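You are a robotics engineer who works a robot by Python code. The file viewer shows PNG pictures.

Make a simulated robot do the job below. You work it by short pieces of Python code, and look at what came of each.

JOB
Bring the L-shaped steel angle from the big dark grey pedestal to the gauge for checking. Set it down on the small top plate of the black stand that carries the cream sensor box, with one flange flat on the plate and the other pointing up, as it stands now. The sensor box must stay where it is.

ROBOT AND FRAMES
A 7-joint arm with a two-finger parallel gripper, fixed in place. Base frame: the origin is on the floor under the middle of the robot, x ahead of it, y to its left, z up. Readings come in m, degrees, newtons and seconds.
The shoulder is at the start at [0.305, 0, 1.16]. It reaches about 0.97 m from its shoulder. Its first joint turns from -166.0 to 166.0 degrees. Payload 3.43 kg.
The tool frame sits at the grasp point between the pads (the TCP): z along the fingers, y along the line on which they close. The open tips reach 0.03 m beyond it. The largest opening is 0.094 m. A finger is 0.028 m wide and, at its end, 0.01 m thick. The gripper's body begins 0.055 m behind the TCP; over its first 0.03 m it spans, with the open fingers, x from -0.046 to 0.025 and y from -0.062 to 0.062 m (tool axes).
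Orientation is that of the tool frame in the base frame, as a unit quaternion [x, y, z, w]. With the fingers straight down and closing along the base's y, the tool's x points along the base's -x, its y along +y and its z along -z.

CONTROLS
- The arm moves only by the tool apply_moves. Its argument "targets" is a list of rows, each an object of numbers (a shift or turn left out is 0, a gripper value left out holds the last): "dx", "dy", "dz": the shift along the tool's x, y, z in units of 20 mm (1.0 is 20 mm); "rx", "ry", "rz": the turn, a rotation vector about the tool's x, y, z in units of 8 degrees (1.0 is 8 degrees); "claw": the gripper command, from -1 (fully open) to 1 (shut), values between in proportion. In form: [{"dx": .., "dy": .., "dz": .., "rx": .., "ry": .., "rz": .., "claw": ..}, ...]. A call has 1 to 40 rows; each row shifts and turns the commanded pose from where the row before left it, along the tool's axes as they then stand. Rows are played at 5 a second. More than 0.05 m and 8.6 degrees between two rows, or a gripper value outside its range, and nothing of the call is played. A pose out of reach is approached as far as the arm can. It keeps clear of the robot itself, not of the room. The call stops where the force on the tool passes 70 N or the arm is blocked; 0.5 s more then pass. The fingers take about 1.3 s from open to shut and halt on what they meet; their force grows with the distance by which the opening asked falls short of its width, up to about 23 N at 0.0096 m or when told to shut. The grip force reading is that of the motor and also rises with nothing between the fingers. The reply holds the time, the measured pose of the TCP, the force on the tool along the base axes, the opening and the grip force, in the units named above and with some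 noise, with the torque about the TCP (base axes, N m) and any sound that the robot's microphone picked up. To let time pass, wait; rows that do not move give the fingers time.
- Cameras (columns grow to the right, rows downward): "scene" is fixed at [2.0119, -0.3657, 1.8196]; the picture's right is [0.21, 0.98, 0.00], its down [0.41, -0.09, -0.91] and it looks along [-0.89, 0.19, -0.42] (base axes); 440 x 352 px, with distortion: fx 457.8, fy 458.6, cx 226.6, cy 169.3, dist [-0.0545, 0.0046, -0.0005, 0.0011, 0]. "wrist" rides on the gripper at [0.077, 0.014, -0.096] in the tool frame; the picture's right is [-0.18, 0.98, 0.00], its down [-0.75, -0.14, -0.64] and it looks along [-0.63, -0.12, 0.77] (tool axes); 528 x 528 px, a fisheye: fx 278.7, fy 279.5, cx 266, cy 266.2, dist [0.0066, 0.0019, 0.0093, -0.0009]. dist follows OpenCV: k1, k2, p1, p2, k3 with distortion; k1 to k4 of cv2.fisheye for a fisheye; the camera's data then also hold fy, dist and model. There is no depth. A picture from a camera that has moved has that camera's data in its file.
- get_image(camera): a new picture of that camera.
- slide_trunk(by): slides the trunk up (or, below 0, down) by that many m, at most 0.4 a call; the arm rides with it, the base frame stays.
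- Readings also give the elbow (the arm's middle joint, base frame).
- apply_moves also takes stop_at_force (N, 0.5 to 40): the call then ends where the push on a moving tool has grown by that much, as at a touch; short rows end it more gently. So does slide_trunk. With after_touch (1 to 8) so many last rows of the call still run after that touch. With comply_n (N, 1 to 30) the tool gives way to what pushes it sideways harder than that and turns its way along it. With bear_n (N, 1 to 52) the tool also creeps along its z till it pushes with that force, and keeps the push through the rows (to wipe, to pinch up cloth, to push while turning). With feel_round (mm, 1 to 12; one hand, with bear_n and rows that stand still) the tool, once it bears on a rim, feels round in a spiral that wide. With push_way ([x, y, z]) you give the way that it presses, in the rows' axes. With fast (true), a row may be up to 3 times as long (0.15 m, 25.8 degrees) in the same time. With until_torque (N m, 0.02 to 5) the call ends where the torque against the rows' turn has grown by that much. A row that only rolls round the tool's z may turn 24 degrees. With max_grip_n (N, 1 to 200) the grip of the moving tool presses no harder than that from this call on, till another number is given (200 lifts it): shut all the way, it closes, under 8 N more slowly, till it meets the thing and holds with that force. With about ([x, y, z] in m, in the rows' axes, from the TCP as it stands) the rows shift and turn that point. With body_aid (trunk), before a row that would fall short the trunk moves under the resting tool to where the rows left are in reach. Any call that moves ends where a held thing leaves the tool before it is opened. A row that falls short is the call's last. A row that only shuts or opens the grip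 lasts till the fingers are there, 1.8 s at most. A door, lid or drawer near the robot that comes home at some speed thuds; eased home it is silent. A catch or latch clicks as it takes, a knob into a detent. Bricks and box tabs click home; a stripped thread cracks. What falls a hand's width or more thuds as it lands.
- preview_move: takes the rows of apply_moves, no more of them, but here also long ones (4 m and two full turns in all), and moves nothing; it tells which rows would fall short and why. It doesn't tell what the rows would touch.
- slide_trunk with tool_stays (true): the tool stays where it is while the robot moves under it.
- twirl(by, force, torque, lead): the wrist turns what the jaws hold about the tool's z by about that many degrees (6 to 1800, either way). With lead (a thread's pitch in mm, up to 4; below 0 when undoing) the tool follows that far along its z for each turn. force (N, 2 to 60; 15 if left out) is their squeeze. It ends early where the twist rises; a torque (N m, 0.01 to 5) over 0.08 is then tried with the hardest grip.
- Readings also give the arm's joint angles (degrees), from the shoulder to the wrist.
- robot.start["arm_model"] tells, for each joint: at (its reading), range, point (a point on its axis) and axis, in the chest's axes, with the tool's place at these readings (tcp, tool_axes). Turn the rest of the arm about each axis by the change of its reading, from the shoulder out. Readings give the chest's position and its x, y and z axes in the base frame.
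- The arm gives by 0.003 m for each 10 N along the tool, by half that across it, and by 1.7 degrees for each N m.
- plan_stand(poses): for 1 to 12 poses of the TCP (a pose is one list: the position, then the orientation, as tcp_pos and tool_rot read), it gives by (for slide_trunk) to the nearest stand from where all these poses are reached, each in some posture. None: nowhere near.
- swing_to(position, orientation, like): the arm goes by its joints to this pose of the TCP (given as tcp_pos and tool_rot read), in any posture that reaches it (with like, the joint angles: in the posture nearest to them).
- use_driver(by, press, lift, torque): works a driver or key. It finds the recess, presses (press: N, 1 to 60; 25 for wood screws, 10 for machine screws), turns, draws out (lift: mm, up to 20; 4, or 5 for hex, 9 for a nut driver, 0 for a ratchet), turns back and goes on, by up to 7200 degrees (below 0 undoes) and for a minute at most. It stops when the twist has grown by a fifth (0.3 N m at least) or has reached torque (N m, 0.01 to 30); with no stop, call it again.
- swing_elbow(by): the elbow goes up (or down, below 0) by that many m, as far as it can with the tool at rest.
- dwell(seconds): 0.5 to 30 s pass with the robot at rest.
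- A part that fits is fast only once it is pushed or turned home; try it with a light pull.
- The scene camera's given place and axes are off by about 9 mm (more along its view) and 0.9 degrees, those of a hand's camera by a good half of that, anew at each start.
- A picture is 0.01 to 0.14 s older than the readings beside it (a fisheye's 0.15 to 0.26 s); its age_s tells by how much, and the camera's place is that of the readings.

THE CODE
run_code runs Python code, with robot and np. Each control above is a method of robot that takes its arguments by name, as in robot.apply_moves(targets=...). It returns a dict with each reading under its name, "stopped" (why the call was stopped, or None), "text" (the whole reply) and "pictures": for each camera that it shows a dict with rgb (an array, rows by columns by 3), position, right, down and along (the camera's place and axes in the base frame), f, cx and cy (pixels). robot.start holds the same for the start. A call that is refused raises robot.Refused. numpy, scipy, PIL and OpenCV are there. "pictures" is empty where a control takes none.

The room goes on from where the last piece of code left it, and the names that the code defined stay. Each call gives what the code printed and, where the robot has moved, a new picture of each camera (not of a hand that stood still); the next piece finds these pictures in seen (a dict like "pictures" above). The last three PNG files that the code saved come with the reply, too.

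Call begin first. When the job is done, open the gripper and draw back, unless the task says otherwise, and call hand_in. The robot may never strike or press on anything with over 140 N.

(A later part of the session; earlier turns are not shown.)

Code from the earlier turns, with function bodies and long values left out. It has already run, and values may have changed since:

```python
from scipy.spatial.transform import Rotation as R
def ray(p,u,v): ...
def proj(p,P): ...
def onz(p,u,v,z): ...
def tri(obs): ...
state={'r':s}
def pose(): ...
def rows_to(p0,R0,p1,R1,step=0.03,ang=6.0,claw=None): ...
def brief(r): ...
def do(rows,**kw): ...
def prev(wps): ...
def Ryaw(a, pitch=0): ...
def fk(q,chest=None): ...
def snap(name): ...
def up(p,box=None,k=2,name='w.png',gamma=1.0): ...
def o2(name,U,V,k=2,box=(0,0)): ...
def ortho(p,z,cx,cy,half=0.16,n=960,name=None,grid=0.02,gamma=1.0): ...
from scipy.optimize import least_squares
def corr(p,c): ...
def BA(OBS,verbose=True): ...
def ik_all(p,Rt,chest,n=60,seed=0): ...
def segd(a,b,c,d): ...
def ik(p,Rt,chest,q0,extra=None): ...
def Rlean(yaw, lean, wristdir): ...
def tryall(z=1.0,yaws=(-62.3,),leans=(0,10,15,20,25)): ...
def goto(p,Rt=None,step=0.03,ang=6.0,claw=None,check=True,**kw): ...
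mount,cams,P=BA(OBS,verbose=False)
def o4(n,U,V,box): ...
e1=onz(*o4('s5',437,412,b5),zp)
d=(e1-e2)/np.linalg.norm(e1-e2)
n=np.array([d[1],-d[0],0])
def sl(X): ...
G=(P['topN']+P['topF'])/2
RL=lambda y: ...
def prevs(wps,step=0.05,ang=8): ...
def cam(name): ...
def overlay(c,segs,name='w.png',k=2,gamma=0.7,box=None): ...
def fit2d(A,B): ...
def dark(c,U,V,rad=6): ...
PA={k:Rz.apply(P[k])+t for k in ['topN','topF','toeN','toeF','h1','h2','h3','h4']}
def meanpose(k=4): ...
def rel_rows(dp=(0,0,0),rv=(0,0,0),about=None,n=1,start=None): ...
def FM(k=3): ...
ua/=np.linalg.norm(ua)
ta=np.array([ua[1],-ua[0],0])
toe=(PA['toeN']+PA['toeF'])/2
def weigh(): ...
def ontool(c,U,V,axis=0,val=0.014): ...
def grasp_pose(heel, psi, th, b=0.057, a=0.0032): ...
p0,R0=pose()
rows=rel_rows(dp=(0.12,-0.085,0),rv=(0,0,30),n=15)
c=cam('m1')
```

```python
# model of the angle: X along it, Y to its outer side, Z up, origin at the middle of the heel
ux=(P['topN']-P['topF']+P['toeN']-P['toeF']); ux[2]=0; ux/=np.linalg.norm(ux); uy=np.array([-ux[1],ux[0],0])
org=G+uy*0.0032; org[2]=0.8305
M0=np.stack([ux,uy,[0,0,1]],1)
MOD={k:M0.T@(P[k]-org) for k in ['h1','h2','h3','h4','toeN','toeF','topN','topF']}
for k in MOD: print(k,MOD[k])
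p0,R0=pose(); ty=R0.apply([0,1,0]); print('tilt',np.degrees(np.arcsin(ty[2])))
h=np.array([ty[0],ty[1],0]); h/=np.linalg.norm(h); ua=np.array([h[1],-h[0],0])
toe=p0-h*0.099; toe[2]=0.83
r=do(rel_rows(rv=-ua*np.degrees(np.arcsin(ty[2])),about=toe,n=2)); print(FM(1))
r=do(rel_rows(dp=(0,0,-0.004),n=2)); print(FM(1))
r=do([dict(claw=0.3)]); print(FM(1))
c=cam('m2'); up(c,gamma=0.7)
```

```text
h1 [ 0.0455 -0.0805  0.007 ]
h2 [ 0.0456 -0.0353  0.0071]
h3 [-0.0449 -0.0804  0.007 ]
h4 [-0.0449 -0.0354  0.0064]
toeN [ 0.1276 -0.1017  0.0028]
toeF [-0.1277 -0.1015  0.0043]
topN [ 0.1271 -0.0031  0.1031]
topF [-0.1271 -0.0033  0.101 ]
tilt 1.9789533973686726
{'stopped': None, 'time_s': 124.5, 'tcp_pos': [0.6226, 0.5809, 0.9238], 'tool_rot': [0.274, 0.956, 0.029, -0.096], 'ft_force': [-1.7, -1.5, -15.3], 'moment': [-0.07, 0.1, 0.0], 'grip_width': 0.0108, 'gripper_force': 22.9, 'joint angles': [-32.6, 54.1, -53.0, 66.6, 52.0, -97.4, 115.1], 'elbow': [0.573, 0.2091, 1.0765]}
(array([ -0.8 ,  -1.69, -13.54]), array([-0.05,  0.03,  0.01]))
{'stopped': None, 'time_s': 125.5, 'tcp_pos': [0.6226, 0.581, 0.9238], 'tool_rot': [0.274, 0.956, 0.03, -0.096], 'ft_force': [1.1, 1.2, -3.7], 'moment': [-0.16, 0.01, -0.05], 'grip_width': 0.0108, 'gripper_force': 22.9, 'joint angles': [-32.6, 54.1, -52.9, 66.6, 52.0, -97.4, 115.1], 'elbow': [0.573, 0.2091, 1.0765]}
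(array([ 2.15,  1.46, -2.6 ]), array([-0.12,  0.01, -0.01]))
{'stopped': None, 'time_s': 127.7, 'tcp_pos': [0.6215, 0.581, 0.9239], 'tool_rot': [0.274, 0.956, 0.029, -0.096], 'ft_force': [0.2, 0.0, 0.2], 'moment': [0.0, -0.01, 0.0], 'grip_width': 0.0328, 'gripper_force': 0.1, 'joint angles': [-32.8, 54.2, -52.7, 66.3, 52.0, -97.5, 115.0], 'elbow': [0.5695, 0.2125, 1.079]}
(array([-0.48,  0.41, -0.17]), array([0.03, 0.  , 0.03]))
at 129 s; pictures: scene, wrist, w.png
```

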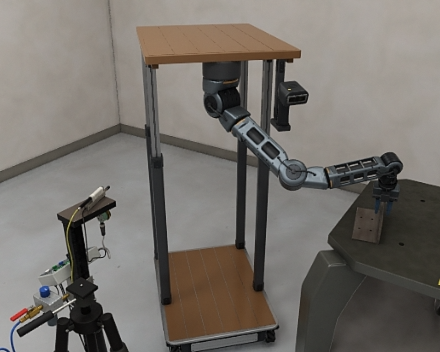

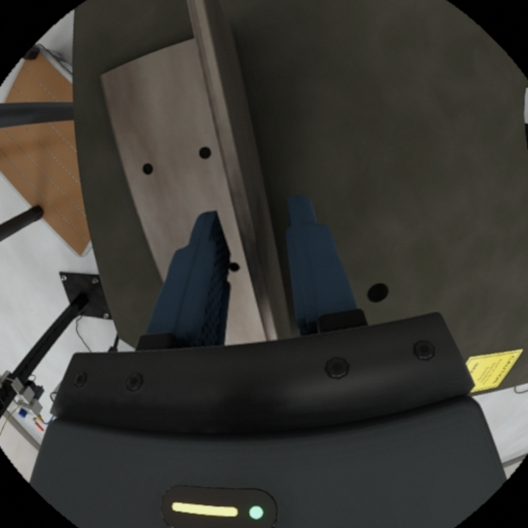

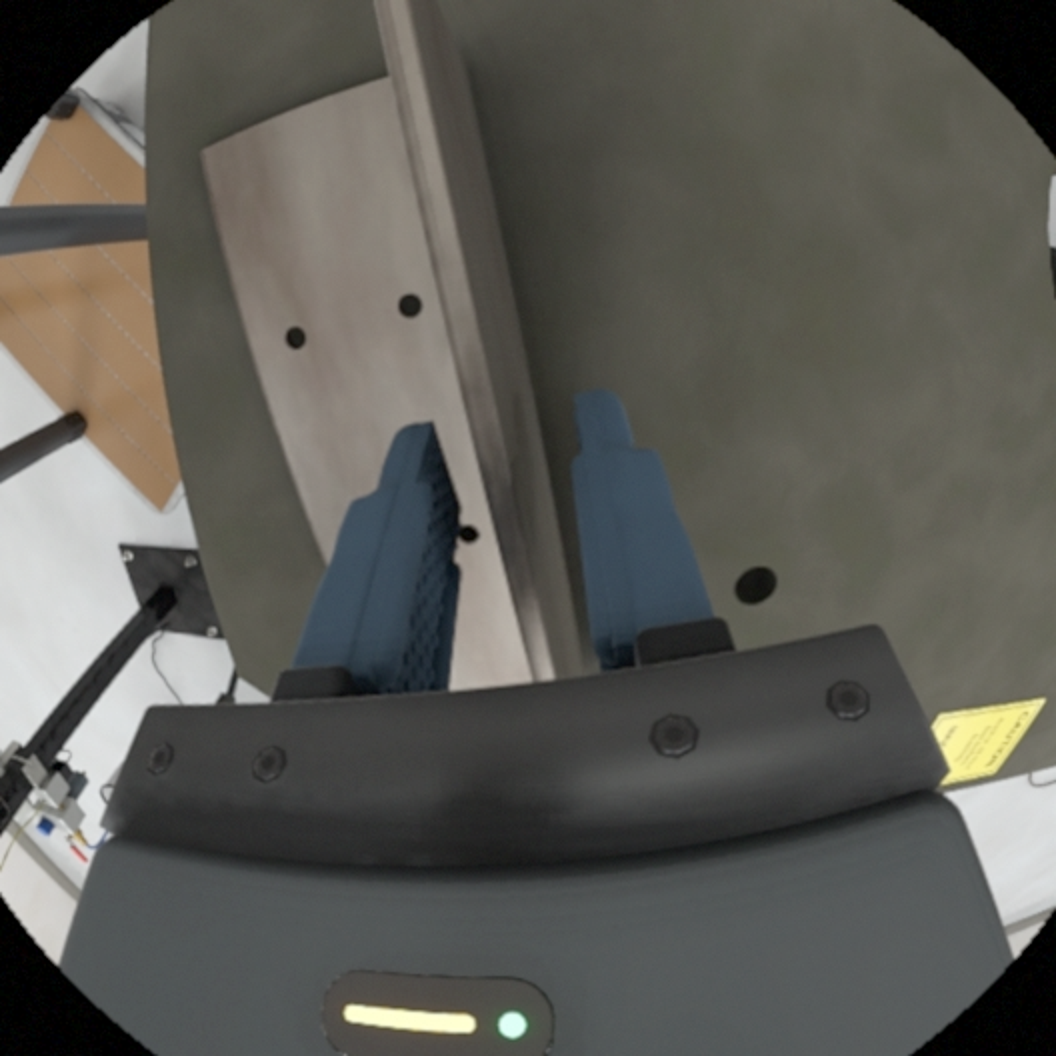

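```python
MOD={'h1':np.array([.0452,-.0804,.0068]),'h2':np.array([.0452,-.0354,.0068]),'h3':np.array([-.0452,-.0804,.0068]),'h4':np.array([-.0452,-.0354,.0068]),
     'toeN':np.array([.1276,-.1016,.0035]),'toeF':np.array([-.1276,-.1016,.0035]),'topN':np.array([.1273,-.0032,.102]),'topF':np.array([-.1273,-.0032,.102])}
ZT=0.8305
def flatfit(c,obs,x0,z=None):
    z=ZT if z is None else z
    uv={k:(dark(c,*v) if k[0]=='h' else o2(c,*v)[1:]) for k,v in obs.items()}
    def res(x): return np.concatenate([proj(c,R.from_euler('z',x[2],degrees=True).apply(MOD[k])+[x[0],x[1],z])[0]-uv[k] for k in uv])
    so=least_squares(res,x0,x_scale=[.001,.001,1]); print('fit',so.x,so.fun.round(1)); return so.x
def angle_segs(O,Q,col=(255,0,0)):
    L=.1275; prof=[(0,0),(0,.102),(-.0064,.102),(-.0064,.0068),(-.1018,.0068),(-.1018,0)]
    f=lambda x,y,z:O+Q.apply([x,y,z]); s_=[]
    for i in (0,1,2,4): s_.append((f(-L,*prof[i]),f(L,*prof[i]),col))
    for sx in (-L,L):
        for i in range(6): s_.append((f(sx,*prof[i]),f(sx,*prof[(i+1)%6]),col))
    return s_
x=flatfit(c,{'h3':(295,338),'h4':(409,305),'toeF':(201,152)},[0.62,0.58,-32])
O=np.array([x[0],x[1],ZT]); Q=R.from_euler('z',x[2],degrees=True)
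overlay(c,angle_segs(O,Q))
pg,Rgp=grasp_pose(O,x[2]+90,0,b=0.09); print(pg)
r=goto(pg,Rgp,ang=3,stop_at_force=8)
pg,Rgp=grasp_pose(O,x[2]+90,0,b=0.058)
r=goto(pg,Rgp,step=0.008,stop_at_force=8)
c=cam('m3'); overlay(c,angle_segs(O,Q),name='a.png')
```

```text
fit [  0.6231   0.584  -32.0199] [-0.  -0.  -0.1 -0.   0.1  0.1]
[0.6214 0.5813 0.9205]
{'stopped': None, 'time_s': 130.0, 'tcp_pos': [0.6217, 0.5815, 0.9144], 'tool_rot': [0.275, 0.961, 0.003, 0.002], 'ft_force': [-0.1, 0.0, 0.1], 'moment': [-0.01, -0.04, 0.0], 'grip_width': 0.0328, 'gripper_force': 0.1, 'joint angles': [-35.2, 56.0, -57.5, 65.4, 44.7, -99.6, 118.2], 'elbow': [0.5675, 0.2265, 1.0856]}
  err mm [ 0.3  0.2 -6.1] deg [ 0.27 -0.32  0.08]
{'stopped': None, 'time_s': 131.4, 'tcp_pos': [0.6205, 0.5821, 0.8881], 'tool_rot': [0.276, 0.961, 0.002, -0.002], 'ft_force': [-0.3, -0.5, 0.5], 'moment': [0.03, 0.04, 0.01], 'grip_width': 0.0328, 'gripper_force': 0.1, 'joint angles': [-35.9, 54.6, -57.5, 62.8, 44.0, -96.9, 116.9], 'elbow': [0.5635, 0.2273, 1.0796]}
  err mm [-0.9  0.8 -0.4] deg [ 0.28  0.16 -0.03]
at 132 s; pictures: scene, wrist, w.png, a.png
```

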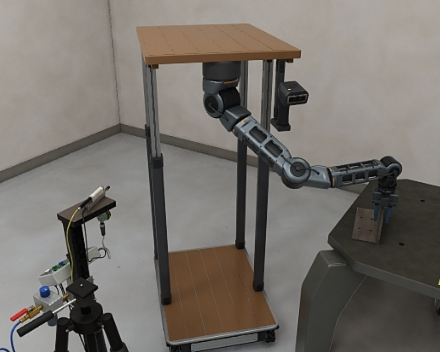

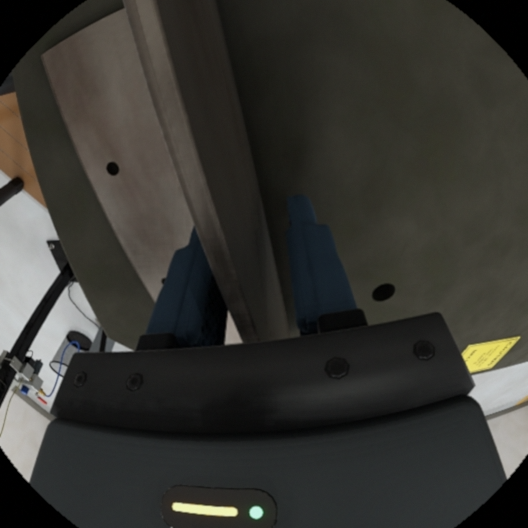

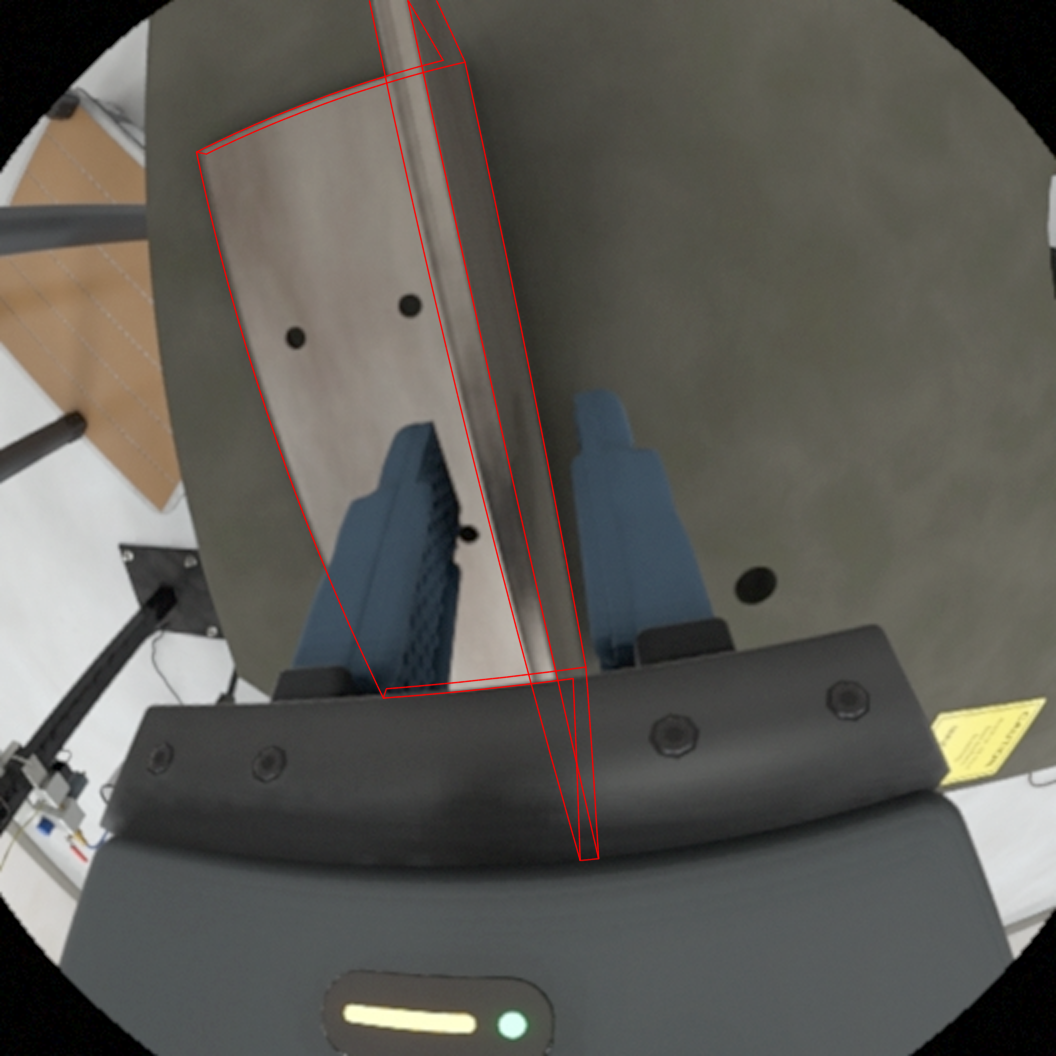

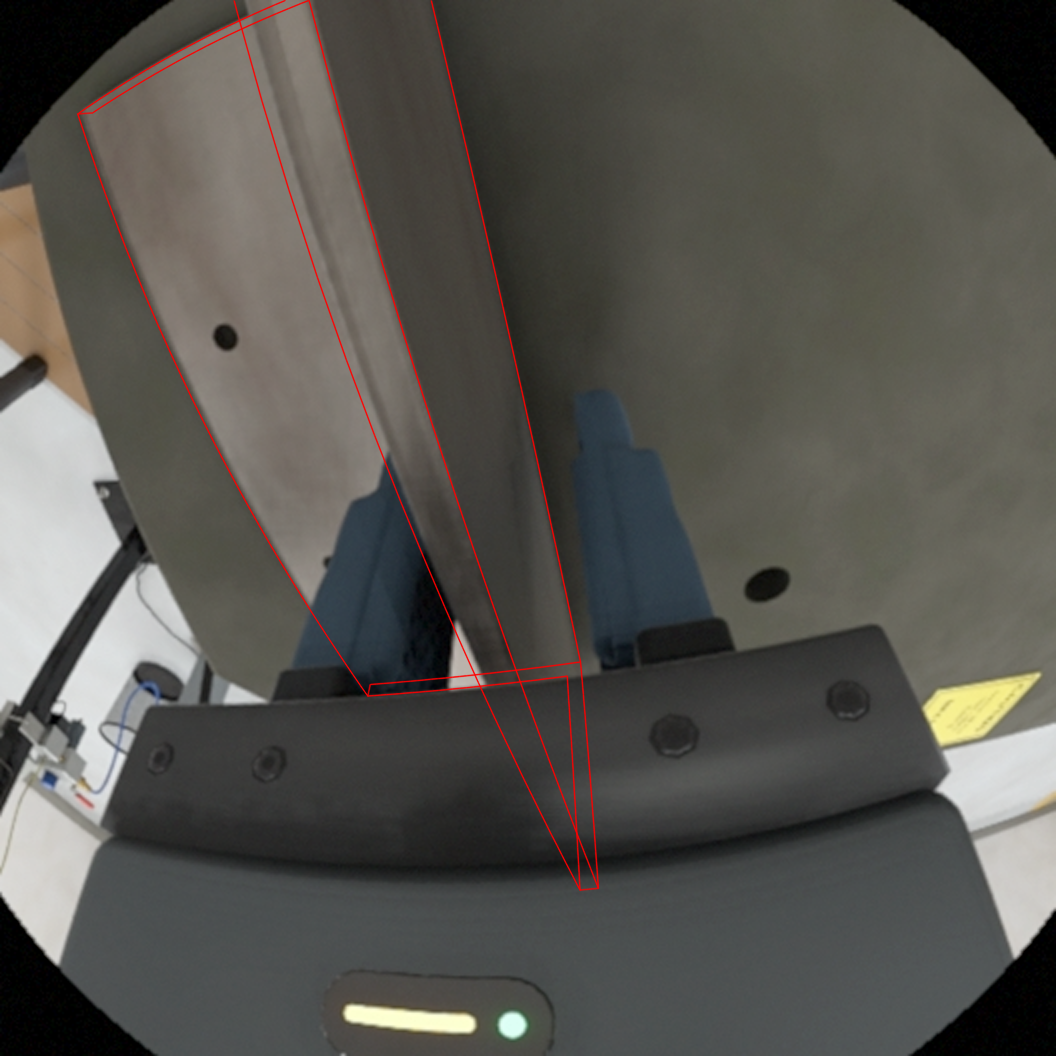

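```python
r=do([dict(claw=0.7)]); r=do([dict(claw=1.0)]*3); print(FM(1))
p0,R0=pose(); h=Q.apply([0,1,0]); ua=Q.apply([1,0,0]); toe=O-h*0.102
r=do(rel_rows(dp=(0,0,0.0045),rv=ua*2.0,about=toe,n=3)); print(FM(2))
rows=rel_rows(dp=(0.0,0.0,0),rv=(0,0,156),n=39)
print(robot.preview_move(targets=rows)['text'])
r=do(rows[:6]); print(FM(1))
r=do(rows[6:13]); print(FM(1))
```

```text
{'stopped': None, 'time_s': 132.7, 'tcp_pos': [0.6214, 0.5826, 0.888], 'tool_rot': [0.276, 0.961, 0.001, -0.002], 'ft_force': [-0.8, -1.1, 0.2], 'moment': [0.02, 0.02, -0.03], 'grip_width': 0.0141, 'gripper_force': 0.1, 'joint angles': [-35.9, 54.7, -57.4, 62.6, 44.0, -96.9, 116.8], 'elbow': [0.564, 0.2229, 1.0802]}
{'stopped': None, 'time_s': 133.9, 'tcp_pos': [0.6216, 0.5816, 0.888], 'tool_rot': [0.276, 0.961, 0.001, -0.002], 'ft_force': [-2.6, -3.2, 0.7], 'moment': [-0.07, -0.05, -0.04], 'grip_width': 0.0106, 'gripper_force': 22.5, 'joint angles': [-35.9, 54.6, -57.4, 62.8, 44.0, -97.0, 117.0], 'elbow': [0.5605, 0.2245, 1.0804]}
(array([-2.38, -2.79,  0.45]), array([ 0.18, -0.06, -0.07]))
{'stopped': None, 'time_s': 135.4, 'tcp_pos': [0.6199, 0.5797, 0.8908], 'tool_rot': [0.277, 0.961, 0.014, 0.002], 'ft_force': [1.1, 3.4, -11.5], 'moment': [-0.3, 0.23, 0.09], 'grip_width': 0.0106, 'gripper_force': 23.5, 'joint angles': [-34.5, 53.5, -57.7, 66.2, 42.8, -97.2, 118.0], 'elbow': [0.5653, 0.2191, 1.0721]}
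(array([  1.635,   2.08 , -13.825]), array([-0.28 ,  0.14 ,  0.005]))
every row is in reach
{'stopped': None, 'time_s': 138.1, 'tcp_pos': [0.6194, 0.5801, 0.8912], 'tool_rot': [0.078, 0.997, 0.006, 0.0], 'ft_force': [-3.4, 0.5, -12.5], 'moment': [-0.85, -0.03, -0.51], 'grip_width': 0.0154, 'gripper_force': 22.8, 'joint angles': [-33.9, 55.8, -61.8, 64.7, 47.2, -95.8, 96.1], 'elbow': [0.5694, 0.2217, 1.0849]}
(array([ -2.41,   0.53, -13.17]), array([-0.11, -0.12, -0.56]))
{'stopped': None, 'time_s': 140.3, 'tcp_pos': [0.6194, 0.5792, 0.892], 'tool_rot': [-0.163, 0.987, 0.005, -0.006], 'ft_force': [-4.0, -1.1, -12.1], 'moment': [-0.64, -0.27, -0.65], 'grip_width': 0.0202, 'gripper_force': 23.4, 'joint angles': [-32.6, 58.3, -66.5, 64.4, 52.1, -94.1, 69.9], 'elbow': [0.5805, 0.2182, 1.0934]}
(array([ -3.8 ,  -0.65, -10.55]), array([-0.79, -0.14, -0.6 ]))
at 141 s; pictures: scene, wrist
```

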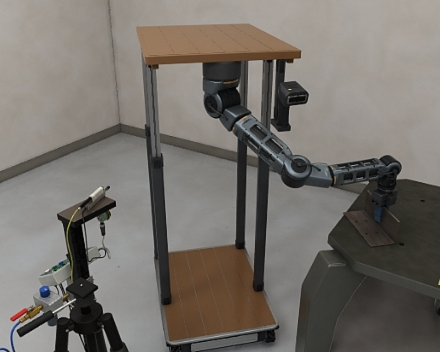

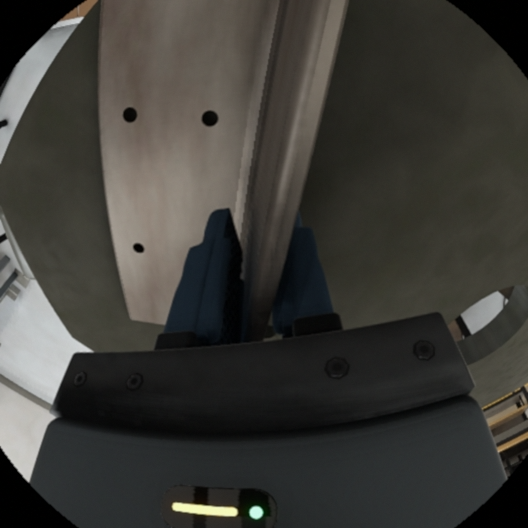

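```python
def short(r): print(r['stopped'],np.array(r['tcp_pos']),'F',r['ft_force'],'M',r['moment'],'w',r['grip_width'],np.array(r['joint angles']).round(0))
def do(rows,**kw):
    r=robot.apply_moves(targets=rows,**kw); state['r']=r; short(r)
    if r['stopped']: print(r['text'])
    return r
for a in (-12,-5,-3):
    r=do(rel_rows(rv=(0,0,a),n=3))
    if r['grip_width']<0.0115: break
c=cam('m4'); up(c,gamma=0.7); print(FM(1))
```

```text
None [0.6205 0.5807 0.8933] F [-2.0, 0.4, -10.2] M [-0.84, -0.24, -0.53] w 0.0143 [-33.  57. -65.  65.  50. -95.  81.]
None [0.6204 0.5807 0.8935] F [-1.2, 0.0, -10.0] M [-0.83, -0.2, -0.44] w 0.012 [-33.  57. -64.  65.  49. -96.  86.]
None [0.6204 0.5808 0.8936] F [-1.2, 1.6, -8.5] M [-0.89, -0.44, -0.2] w 0.0109 [-34.  57. -63.  65.  48. -96.  88.]
(array([-1.98,  0.55, -9.26]), array([-0.91, -0.4 , -0.26]))
at 144 s; pictures: scene, wrist, w.png
```

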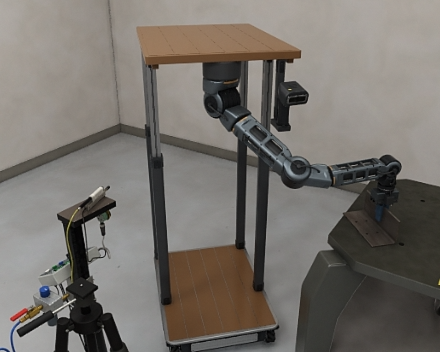

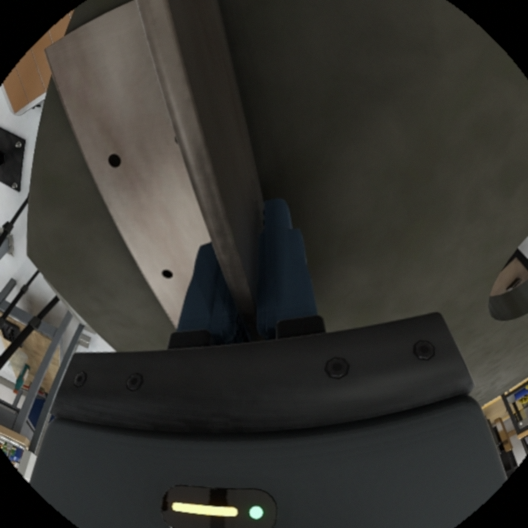

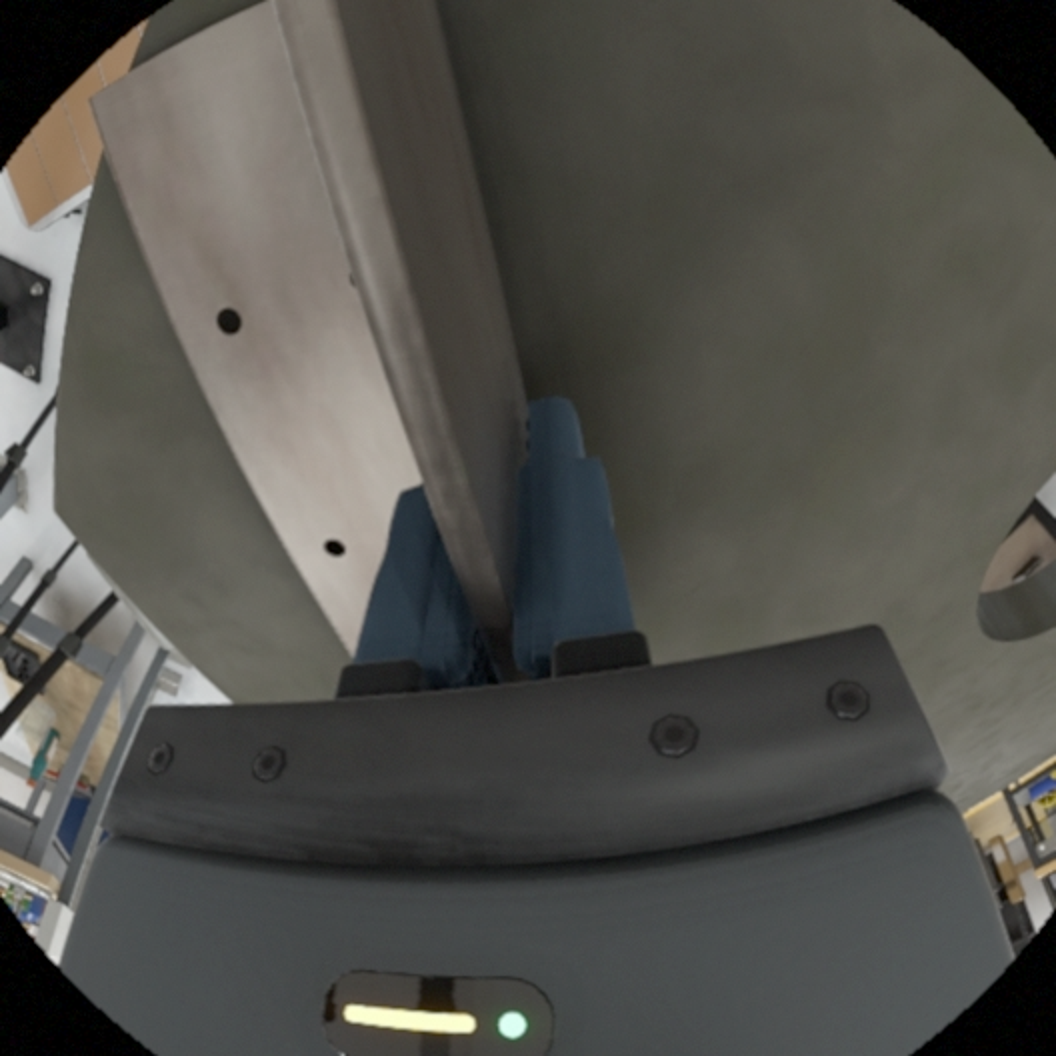

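```python
def frame_now():
    p0,R0=pose(); ty=R0.apply([0,1,0]); h=np.array([ty[0],ty[1],0]); h/=np.linalg.norm(h)
    return p0,h,np.array([h[1],-h[0],0]),-np.degrees(np.arcsin(ty[2]))   # tilt>0: heel down
def bear(target,tol=1.0,nmax=4,cap=0.003):
    for i in range(nmax):
        F,M=FM(1); e=target-(-F[2])
        if abs(e)<tol: break
        do(rel_rows(dp=(0,0,float(np.clip(e*0.0003,-cap,cap))),n=1))
    print('bears',F,M); return F,M
bear(16)
p0,h,ua,th=frame_now(); toe=p0-h*0.1; toe[2]=ZT; print(th)
r=do(rel_rows(rv=ua*10,about=toe,n=5))
bear(18)
for i in range(2):
    r=do(rel_rows(rv=(0,0,12),n=4)); print(FM(1))
    if r['grip_width']>0.013: break
```

```text
None [0.6203 0.5793 0.8939] F [-2.0, -1.6, -11.1] M [-0.69, -0.37, -0.25] w 0.0109 [-33.  57. -63.  65.  48. -96.  88.]
None [0.6202 0.5792 0.8941] F [-1.0, -2.5, -14.5] M [-0.54, -0.3, -0.21] w 0.0109 [-33.  56. -63.  65.  48. -96.  88.]
None [0.6202 0.5791 0.8943] F [-1.3, -1.8, -14.1] M [-0.58, -0.28, -0.22] w 0.0108 [-33.  56. -63.  65.  48. -96.  88.]
None [0.6184 0.5794 0.8949] F [-1.0, -3.6, -16.5] M [-0.43, -0.21, -0.19] w 0.0109 [-33.  56. -63.  66.  48. -96.  88.]
bears [ -1.22  -2.05 -14.05] [-0.6  -0.23 -0.19]
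-1.1458728117229016
None [0.6205 0.5672 0.9121] F [-0.9, -0.3, -17.1] M [-0.35, -0.21, -0.08] w 0.0108 [-25.  52. -63.  79.  46. -92.  90.]
None [0.6205 0.5671 0.9122] F [1.1, -1.0, -16.5] M [-0.31, -0.09, 0.0] w 0.0108 [-25.  52. -63.  79.  46. -92.  90.]
None [0.6205 0.5671 0.9123] F [-0.4, -2.0, -18.1] M [-0.23, 0.0, -0.05] w 0.0108 [-25.  52. -63.  79.  46. -92.  90.]
bears [ -1.56  -1.35 -17.9 ] [-0.2  -0.19 -0.07]
None [0.619  0.5678 0.913 ] F [-2.2, -1.3, -13.9] M [-0.44, -0.29, -0.22] w 0.0109 [-25.  53. -64.  77.  50. -91.  77.]
(array([ -1.65,  -0.41, -15.44]), array([-0.36,  0.07, -0.11]))
None [0.6188 0.5676 0.913 ] F [-0.8, -0.6, -14.5] M [-0.49, 0.05, -0.2] w 0.0109 [-25.  55. -66.  76.  54. -91.  66.]
(array([ -2.22,  -1.52, -14.73]), array([-0.45, -0.15, -0.29]))
at 155 s; pictures: scene, wrist
```

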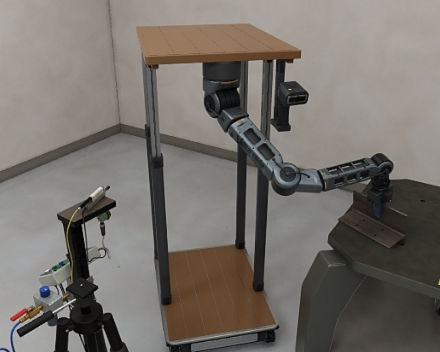

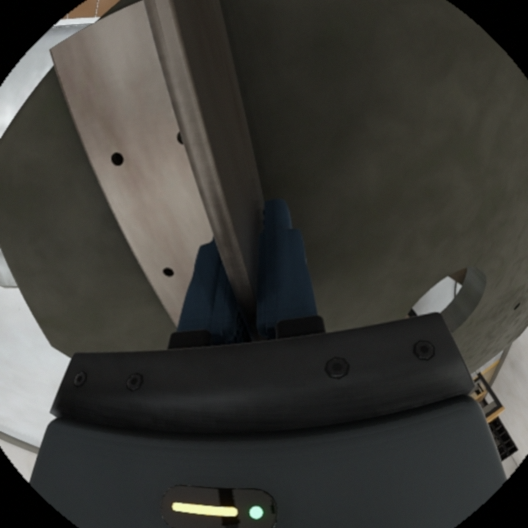

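```python
def yaw_now():
    p0,h,ua,th=frame_now(); return np.degrees(np.arctan2(ua[1],ua[0]))
for i in range(8):
    left=125-yaw_now()
    if left<2: break
    F,M=FM(1)
    dz=0.001 if -F[2]<15.5 else 0
    rows=rel_rows(dp=(0,0,dz),rv=(0,0,min(18,left)),n=6)
    t_=robot.preview_move(targets=rows)['text']
    if 'every row' not in t_: print(t_); break
    r=do(rows)
    if r['grip_width']>0.0135 or r['stopped']: break
print(frame_now(),yaw_now())
c=cam('m5'); up(c,gamma=0.7)
```

```text
None [0.6195 0.5665 0.9148] F [-1.4, 0.2, -13.7] M [-0.51, -0.16, -0.52] w 0.012 [-26.  57. -67.  73.  58. -91.  47.]
None [0.6184 0.5682 0.9163] F [-5.5, 1.7, -12.1] M [-0.18, 0.03, -0.67] w 0.0185 [-26.  59. -68.  70.  63. -91.  30.]
(array([0.6184, 0.5682, 0.9163]), array([-0.8569,  0.5155,  0.    ]), array([0.5155, 0.8569, 0.    ]), np.float64(-10.92891965026769)) 58.9713502465271
at 160 s; pictures: scene, wrist, w.png
```

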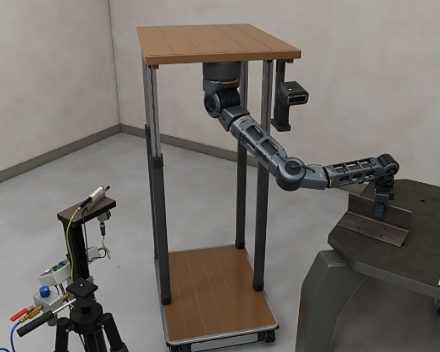

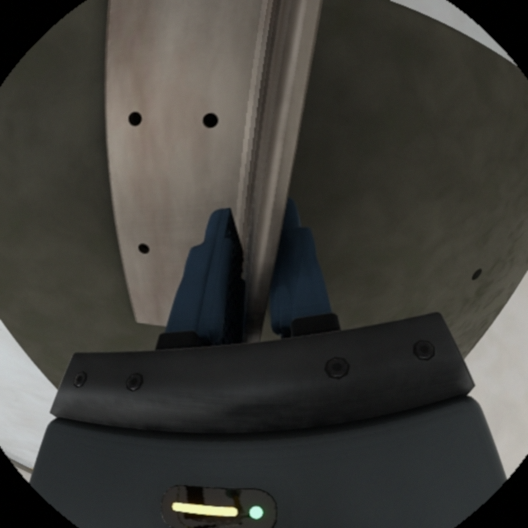

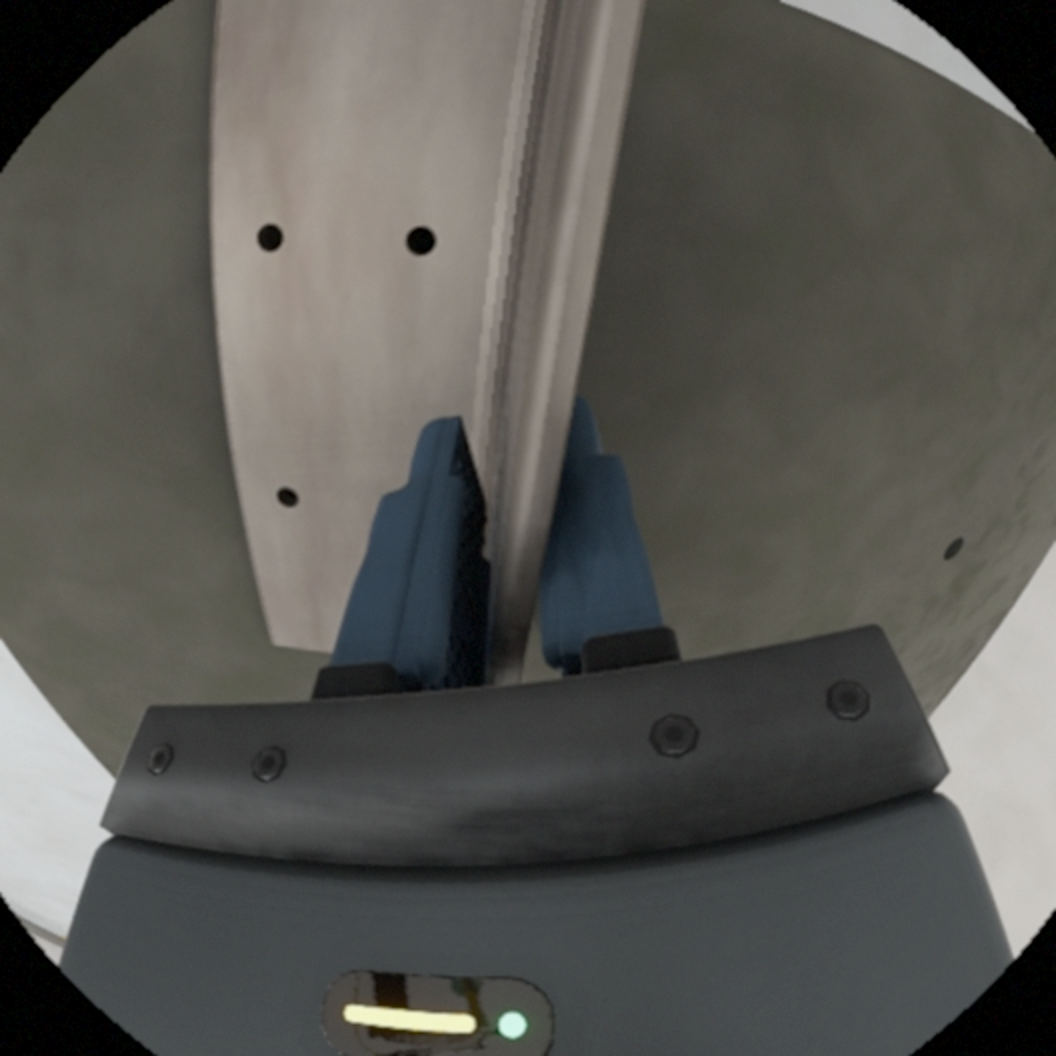

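```python
for a in (-10,-4,-3,-2):
    r=do(rel_rows(rv=(0,0,a),n=3))
    if r['grip_width']<0.0115: break
c=cam('m6'); print(FM(1),frame_now(),yaw_now())
def pnp(c,obs,O0,Q0,prior=None):
    uv={k:(dark(c,*v) if k[0]=='h' else o2(c,*v)[1:]) for k,v in obs.items()}
    def res(x):
        Q=R.from_rotvec(x[3:])*Q0
        e=[proj(c,Q.apply(MOD[k])+O0+x[:3])[0]-uv[k] for k in uv]
        if prior: e.append(prior(O0+x[:3],Q))
        return np.concatenate(e)
    so=least_squares(res,np.zeros(6),x_scale=[.001]*3+[.01]*3); print('res',so.fun.round(1))
    return O0+so.x[:3],R.from_rotvec(so.x[3:])*Q0
up(c,gamma=0.7)
```

```text
None [0.6181 0.5684 0.9169] F [-4.1, 2.5, -9.9] M [-0.27, -0.14, -0.49] w 0.0149 [-26.  58. -67.  71.  61. -91.  39.]
None [0.6183 0.5685 0.9173] F [-4.4, 4.2, -11.0] M [-0.36, 0.04, -0.43] w 0.0128 [-26.  57. -67.  72.  60. -91.  43.]
None [0.618  0.5685 0.9179] F [-5.5, 3.3, -8.6] M [-0.16, -0.11, -0.43] w 0.0116 [-26.  58. -68.  73.  60. -90.  47.]
None [0.6178 0.5687 0.9182] F [-4.9, 5.3, -8.8] M [-0.41, 0.11, -0.45] w 0.0112 [-25.  57. -67.  73.  59. -90.  48.]
(array([-4.98,  5.73, -8.89]), array([-0.12, -0.27, -0.58])) (array([0.6177, 0.569 , 0.9184]), array([-0.6522,  0.7581,  0.    ]), array([0.7581, 0.6522, 0.    ]), np.float64(-11.218733918740126)) 40.70623870066268
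at 164 s; pictures: scene, wrist, w.png
```

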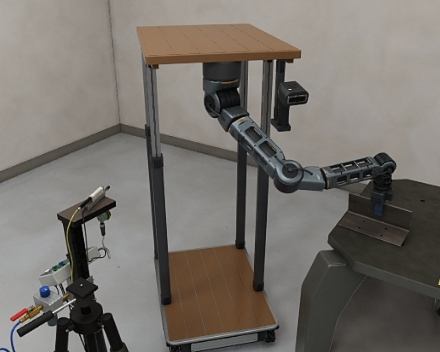

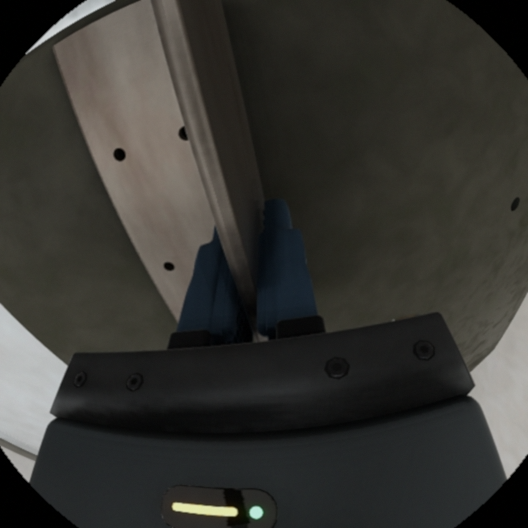

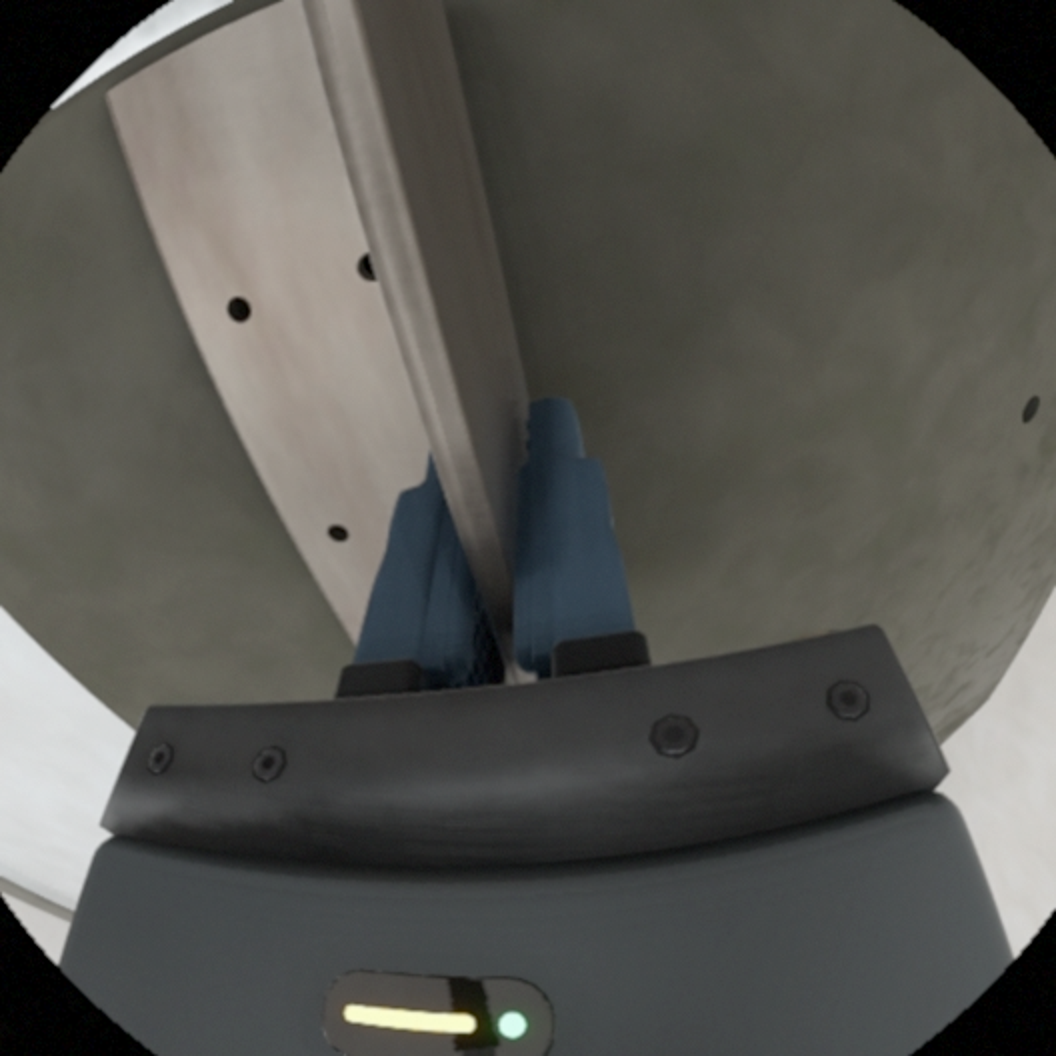

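```python
def toe_point():
    p0,h,ua,th=frame_now(); t=np.radians(-th)
    # the toe edge lies on the table, 0.0986 from the grip plane along the flat flange
    b=(p0[2]-ZT-0.0986*np.sin(t))/np.cos(t)
    q=p0-h*(0.0986*np.cos(t)-b*np.sin(t)); q[2]=ZT
    return q,b
toe,b=toe_point(); print(toe,b)
p0,h,ua,th=frame_now()
r=do(rel_rows(rv=ua*th,about=toe,n=6))
bear(2,tol=2)
r=do([dict(claw=0.3)]); print(FM(1))
c=cam('m7'); up(c,gamma=0.7)
```

```text
[0.6719 0.506  0.8305] 0.07005551813826558
None [0.612  0.5784 0.9006] F [3.4, -0.2, -8.0] M [0.07, 0.54, -0.04] w 0.0111 [-32.  60. -71.  67.  55. -94.  51.]
None [0.612  0.5783 0.9006] F [2.6, -1.3, -2.9] M [-0.23, 0.09, -0.01] w 0.0109 [-32.  60. -71.  67.  55. -94.  51.]
bears [ 2.29 -1.36 -2.43] [-0.12  0.07 -0.01]
None [0.6093 0.5784 0.9003] F [-0.4, 1.2, -0.5] M [0.01, 0.01, 0.03] w 0.0329 [-32.  60. -71.  67.  55. -94.  51.]
(array([ 0.  ,  0.18, -0.06]), array([ 0.  , -0.02,  0.01]))
at 169 s; pictures: scene, wrist, w.png
```

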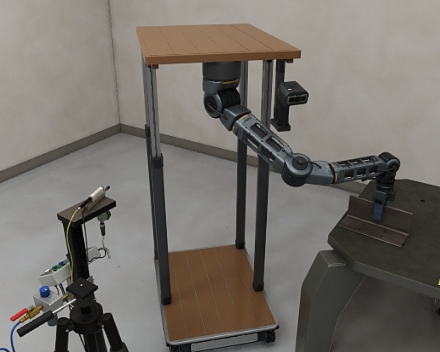

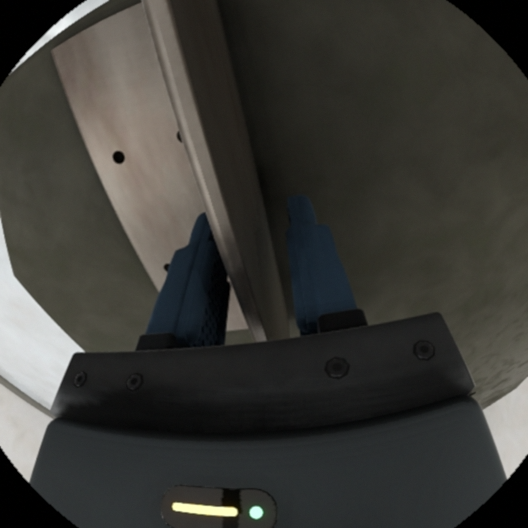

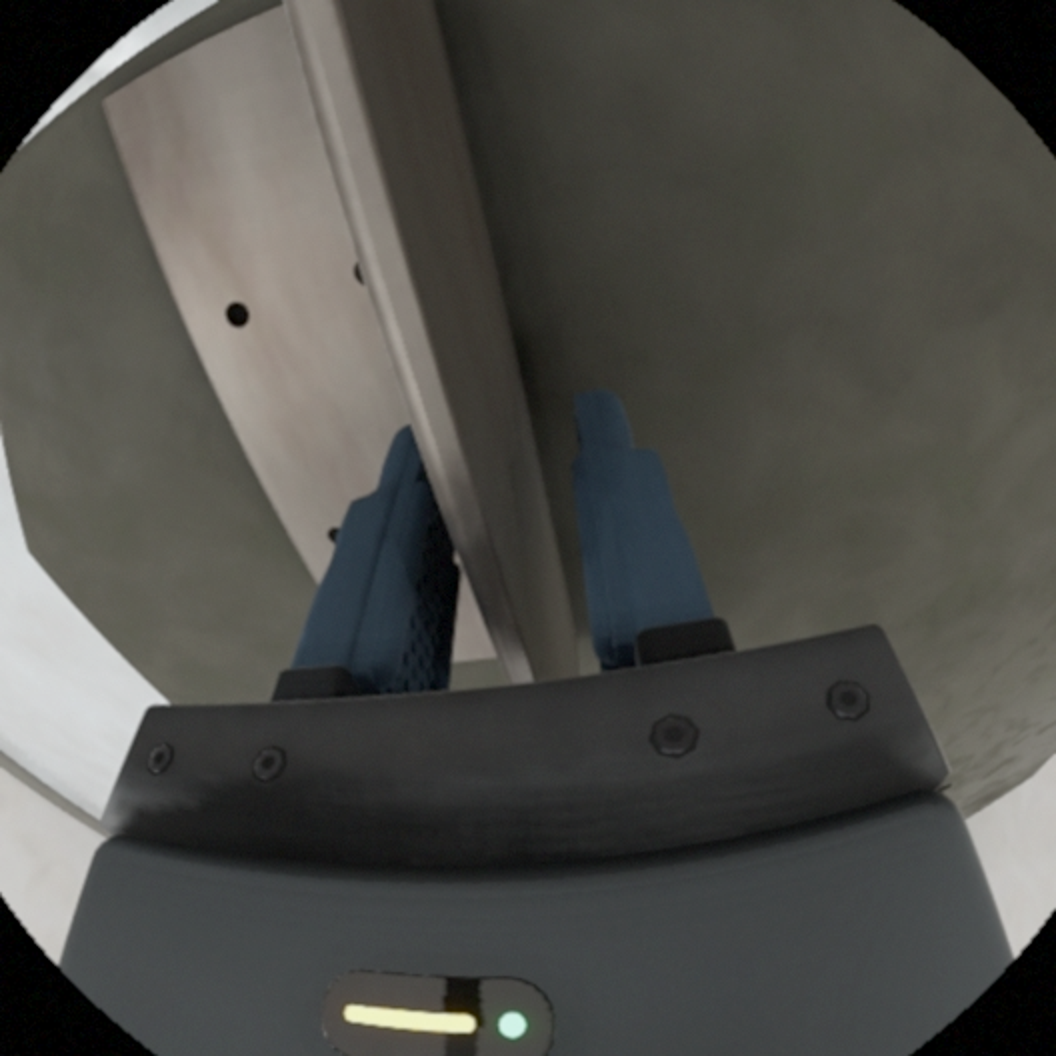

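```python
x=flatfit(c,{'h3':(237,314),'toeF':(104,101)},[0.61,0.58,40])
O=np.array([x[0],x[1],ZT]); Q=R.from_euler('z',x[2],degrees=True)
overlay(c,angle_segs(O,Q))
BG=0.058
def regrip(O,yaw,b=BG):
    pg,Rgp=grasp_pose(O,yaw+90,0,b=b)
    r=goto(pg,Rgp,step=0.008,ang=2,stop_at_force=8)
    if np.linalg.norm(pose()[0]-pg)>0.0015: r=goto(pg,Rgp,step=0.008,ang=2,stop_at_force=8)
    do([dict(claw=0.7)]); do([dict(claw=1.0)]*3); print(FM(1))
regrip(O,x[2])
def heel_point(zs):
    # heel line on a surface at height zs; returns the point under the grip and the TCP's height b along the flange
    p0,h,ua,th=frame_now(); t=np.radians(th)
    b=(p0[2]-zs-0.0032*np.sin(t))/np.cos(t)
    q=p0-h*(b*np.sin(t)-0.0032*np.cos(t)); q[2]=zs
    return q,b
p0,h,ua,th=frame_now()
r=do(rel_rows(dp=(0,0,0.004),rv=-ua*8,about=O,n=5)); bear(15)
print(heel_point(ZT))
r=do(rel_rows(dp=-h*0.07,n=10)); print(FM(1)); print(heel_point(ZT))
```

```text
fit [ 0.6059  0.578  40.9442] [-0.1 -0.1  0.1  0.1]
None [0.61   0.5758 0.8894] F [-0.2, -0.7, 0.4] M [0.01, -0.02, -0.01] w 0.0329 [-32.  59. -71.  66.  54. -93.  51.]
  err mm [2.  0.3 0.9] deg [0.   0.   0.02]
None [0.606  0.5756 0.8887] F [0.7, 0.1, -0.5] M [0.02, 0.01, 0.0] w 0.0329 [-32.  59. -71.  67.  54. -93.  51.]
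  err mm [-2.   0.1  0.2] deg [0.   0.   0.02]
None [0.6076 0.5744 0.8879] F [-0.4, -0.7, 0.1] M [-0.03, 0.0, 0.03] w 0.0139 [-31.  59. -71.  67.  54. -93.  51.]
None [0.6078 0.574  0.8878] F [0.6, -2.0, 0.2] M [-0.08, -0.07, -0.01] w 0.0109 [-31.  59. -71.  67.  54. -93.  51.]
(array([ 1.55, -2.08,  0.33]), array([-0.14, -0.09,  0.01]))
None [0.6027 0.5811 0.8875] F [2.4, 0.2, -12.3] M [0.39, 0.31, -0.03] w 0.0109 [-36.  61. -73.  63.  52. -96.  53.]
None [0.6027 0.581  0.8875] F [2.9, -1.2, -11.8] M [0.42, 0.25, -0.01] w 0.0109 [-36.  61. -73.  63.  52. -96.  53.]
None [0.6027 0.581  0.8875] F [1.1, -2.5, -14.1] M [0.47, 0.16, -0.04] w 0.0109 [-36.  61. -73.  63.  52. -96.  53.]
None [0.6027 0.581  0.8875] F [1.4, -1.7, -16.9] M [0.44, 0.3, -0.06] w 0.0109 [-36.  61. -73.  63.  52. -96.  53.]
None [0.6023 0.5813 0.8896] F [1.7, -1.0, -17.8] M [0.46, 0.37, 0.03] w 0.0108 [-36.  61. -72.  63.  52. -96.  53.]
bears [  0.85  -2.17 -17.43] [ 0.5   0.27 -0.05]
(array([0.6048, 0.5784, 0.8305]), np.float64(0.05913838256278373))
None [0.6487 0.5278 0.8904] F [1.2, 0.7, -18.9] M [0.53, 0.43, 0.02] w 0.0109 [-26.  60. -75.  71.  52. -98.  50.]
(array([  0.34,   0.25, -17.39]), array([ 0.45,  0.43, -0.03]))
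(array([0.6511, 0.525 , 0.8305]), np.float64(0.05993676543651672))
at 181 s; pictures: scene, wrist, w.png
```

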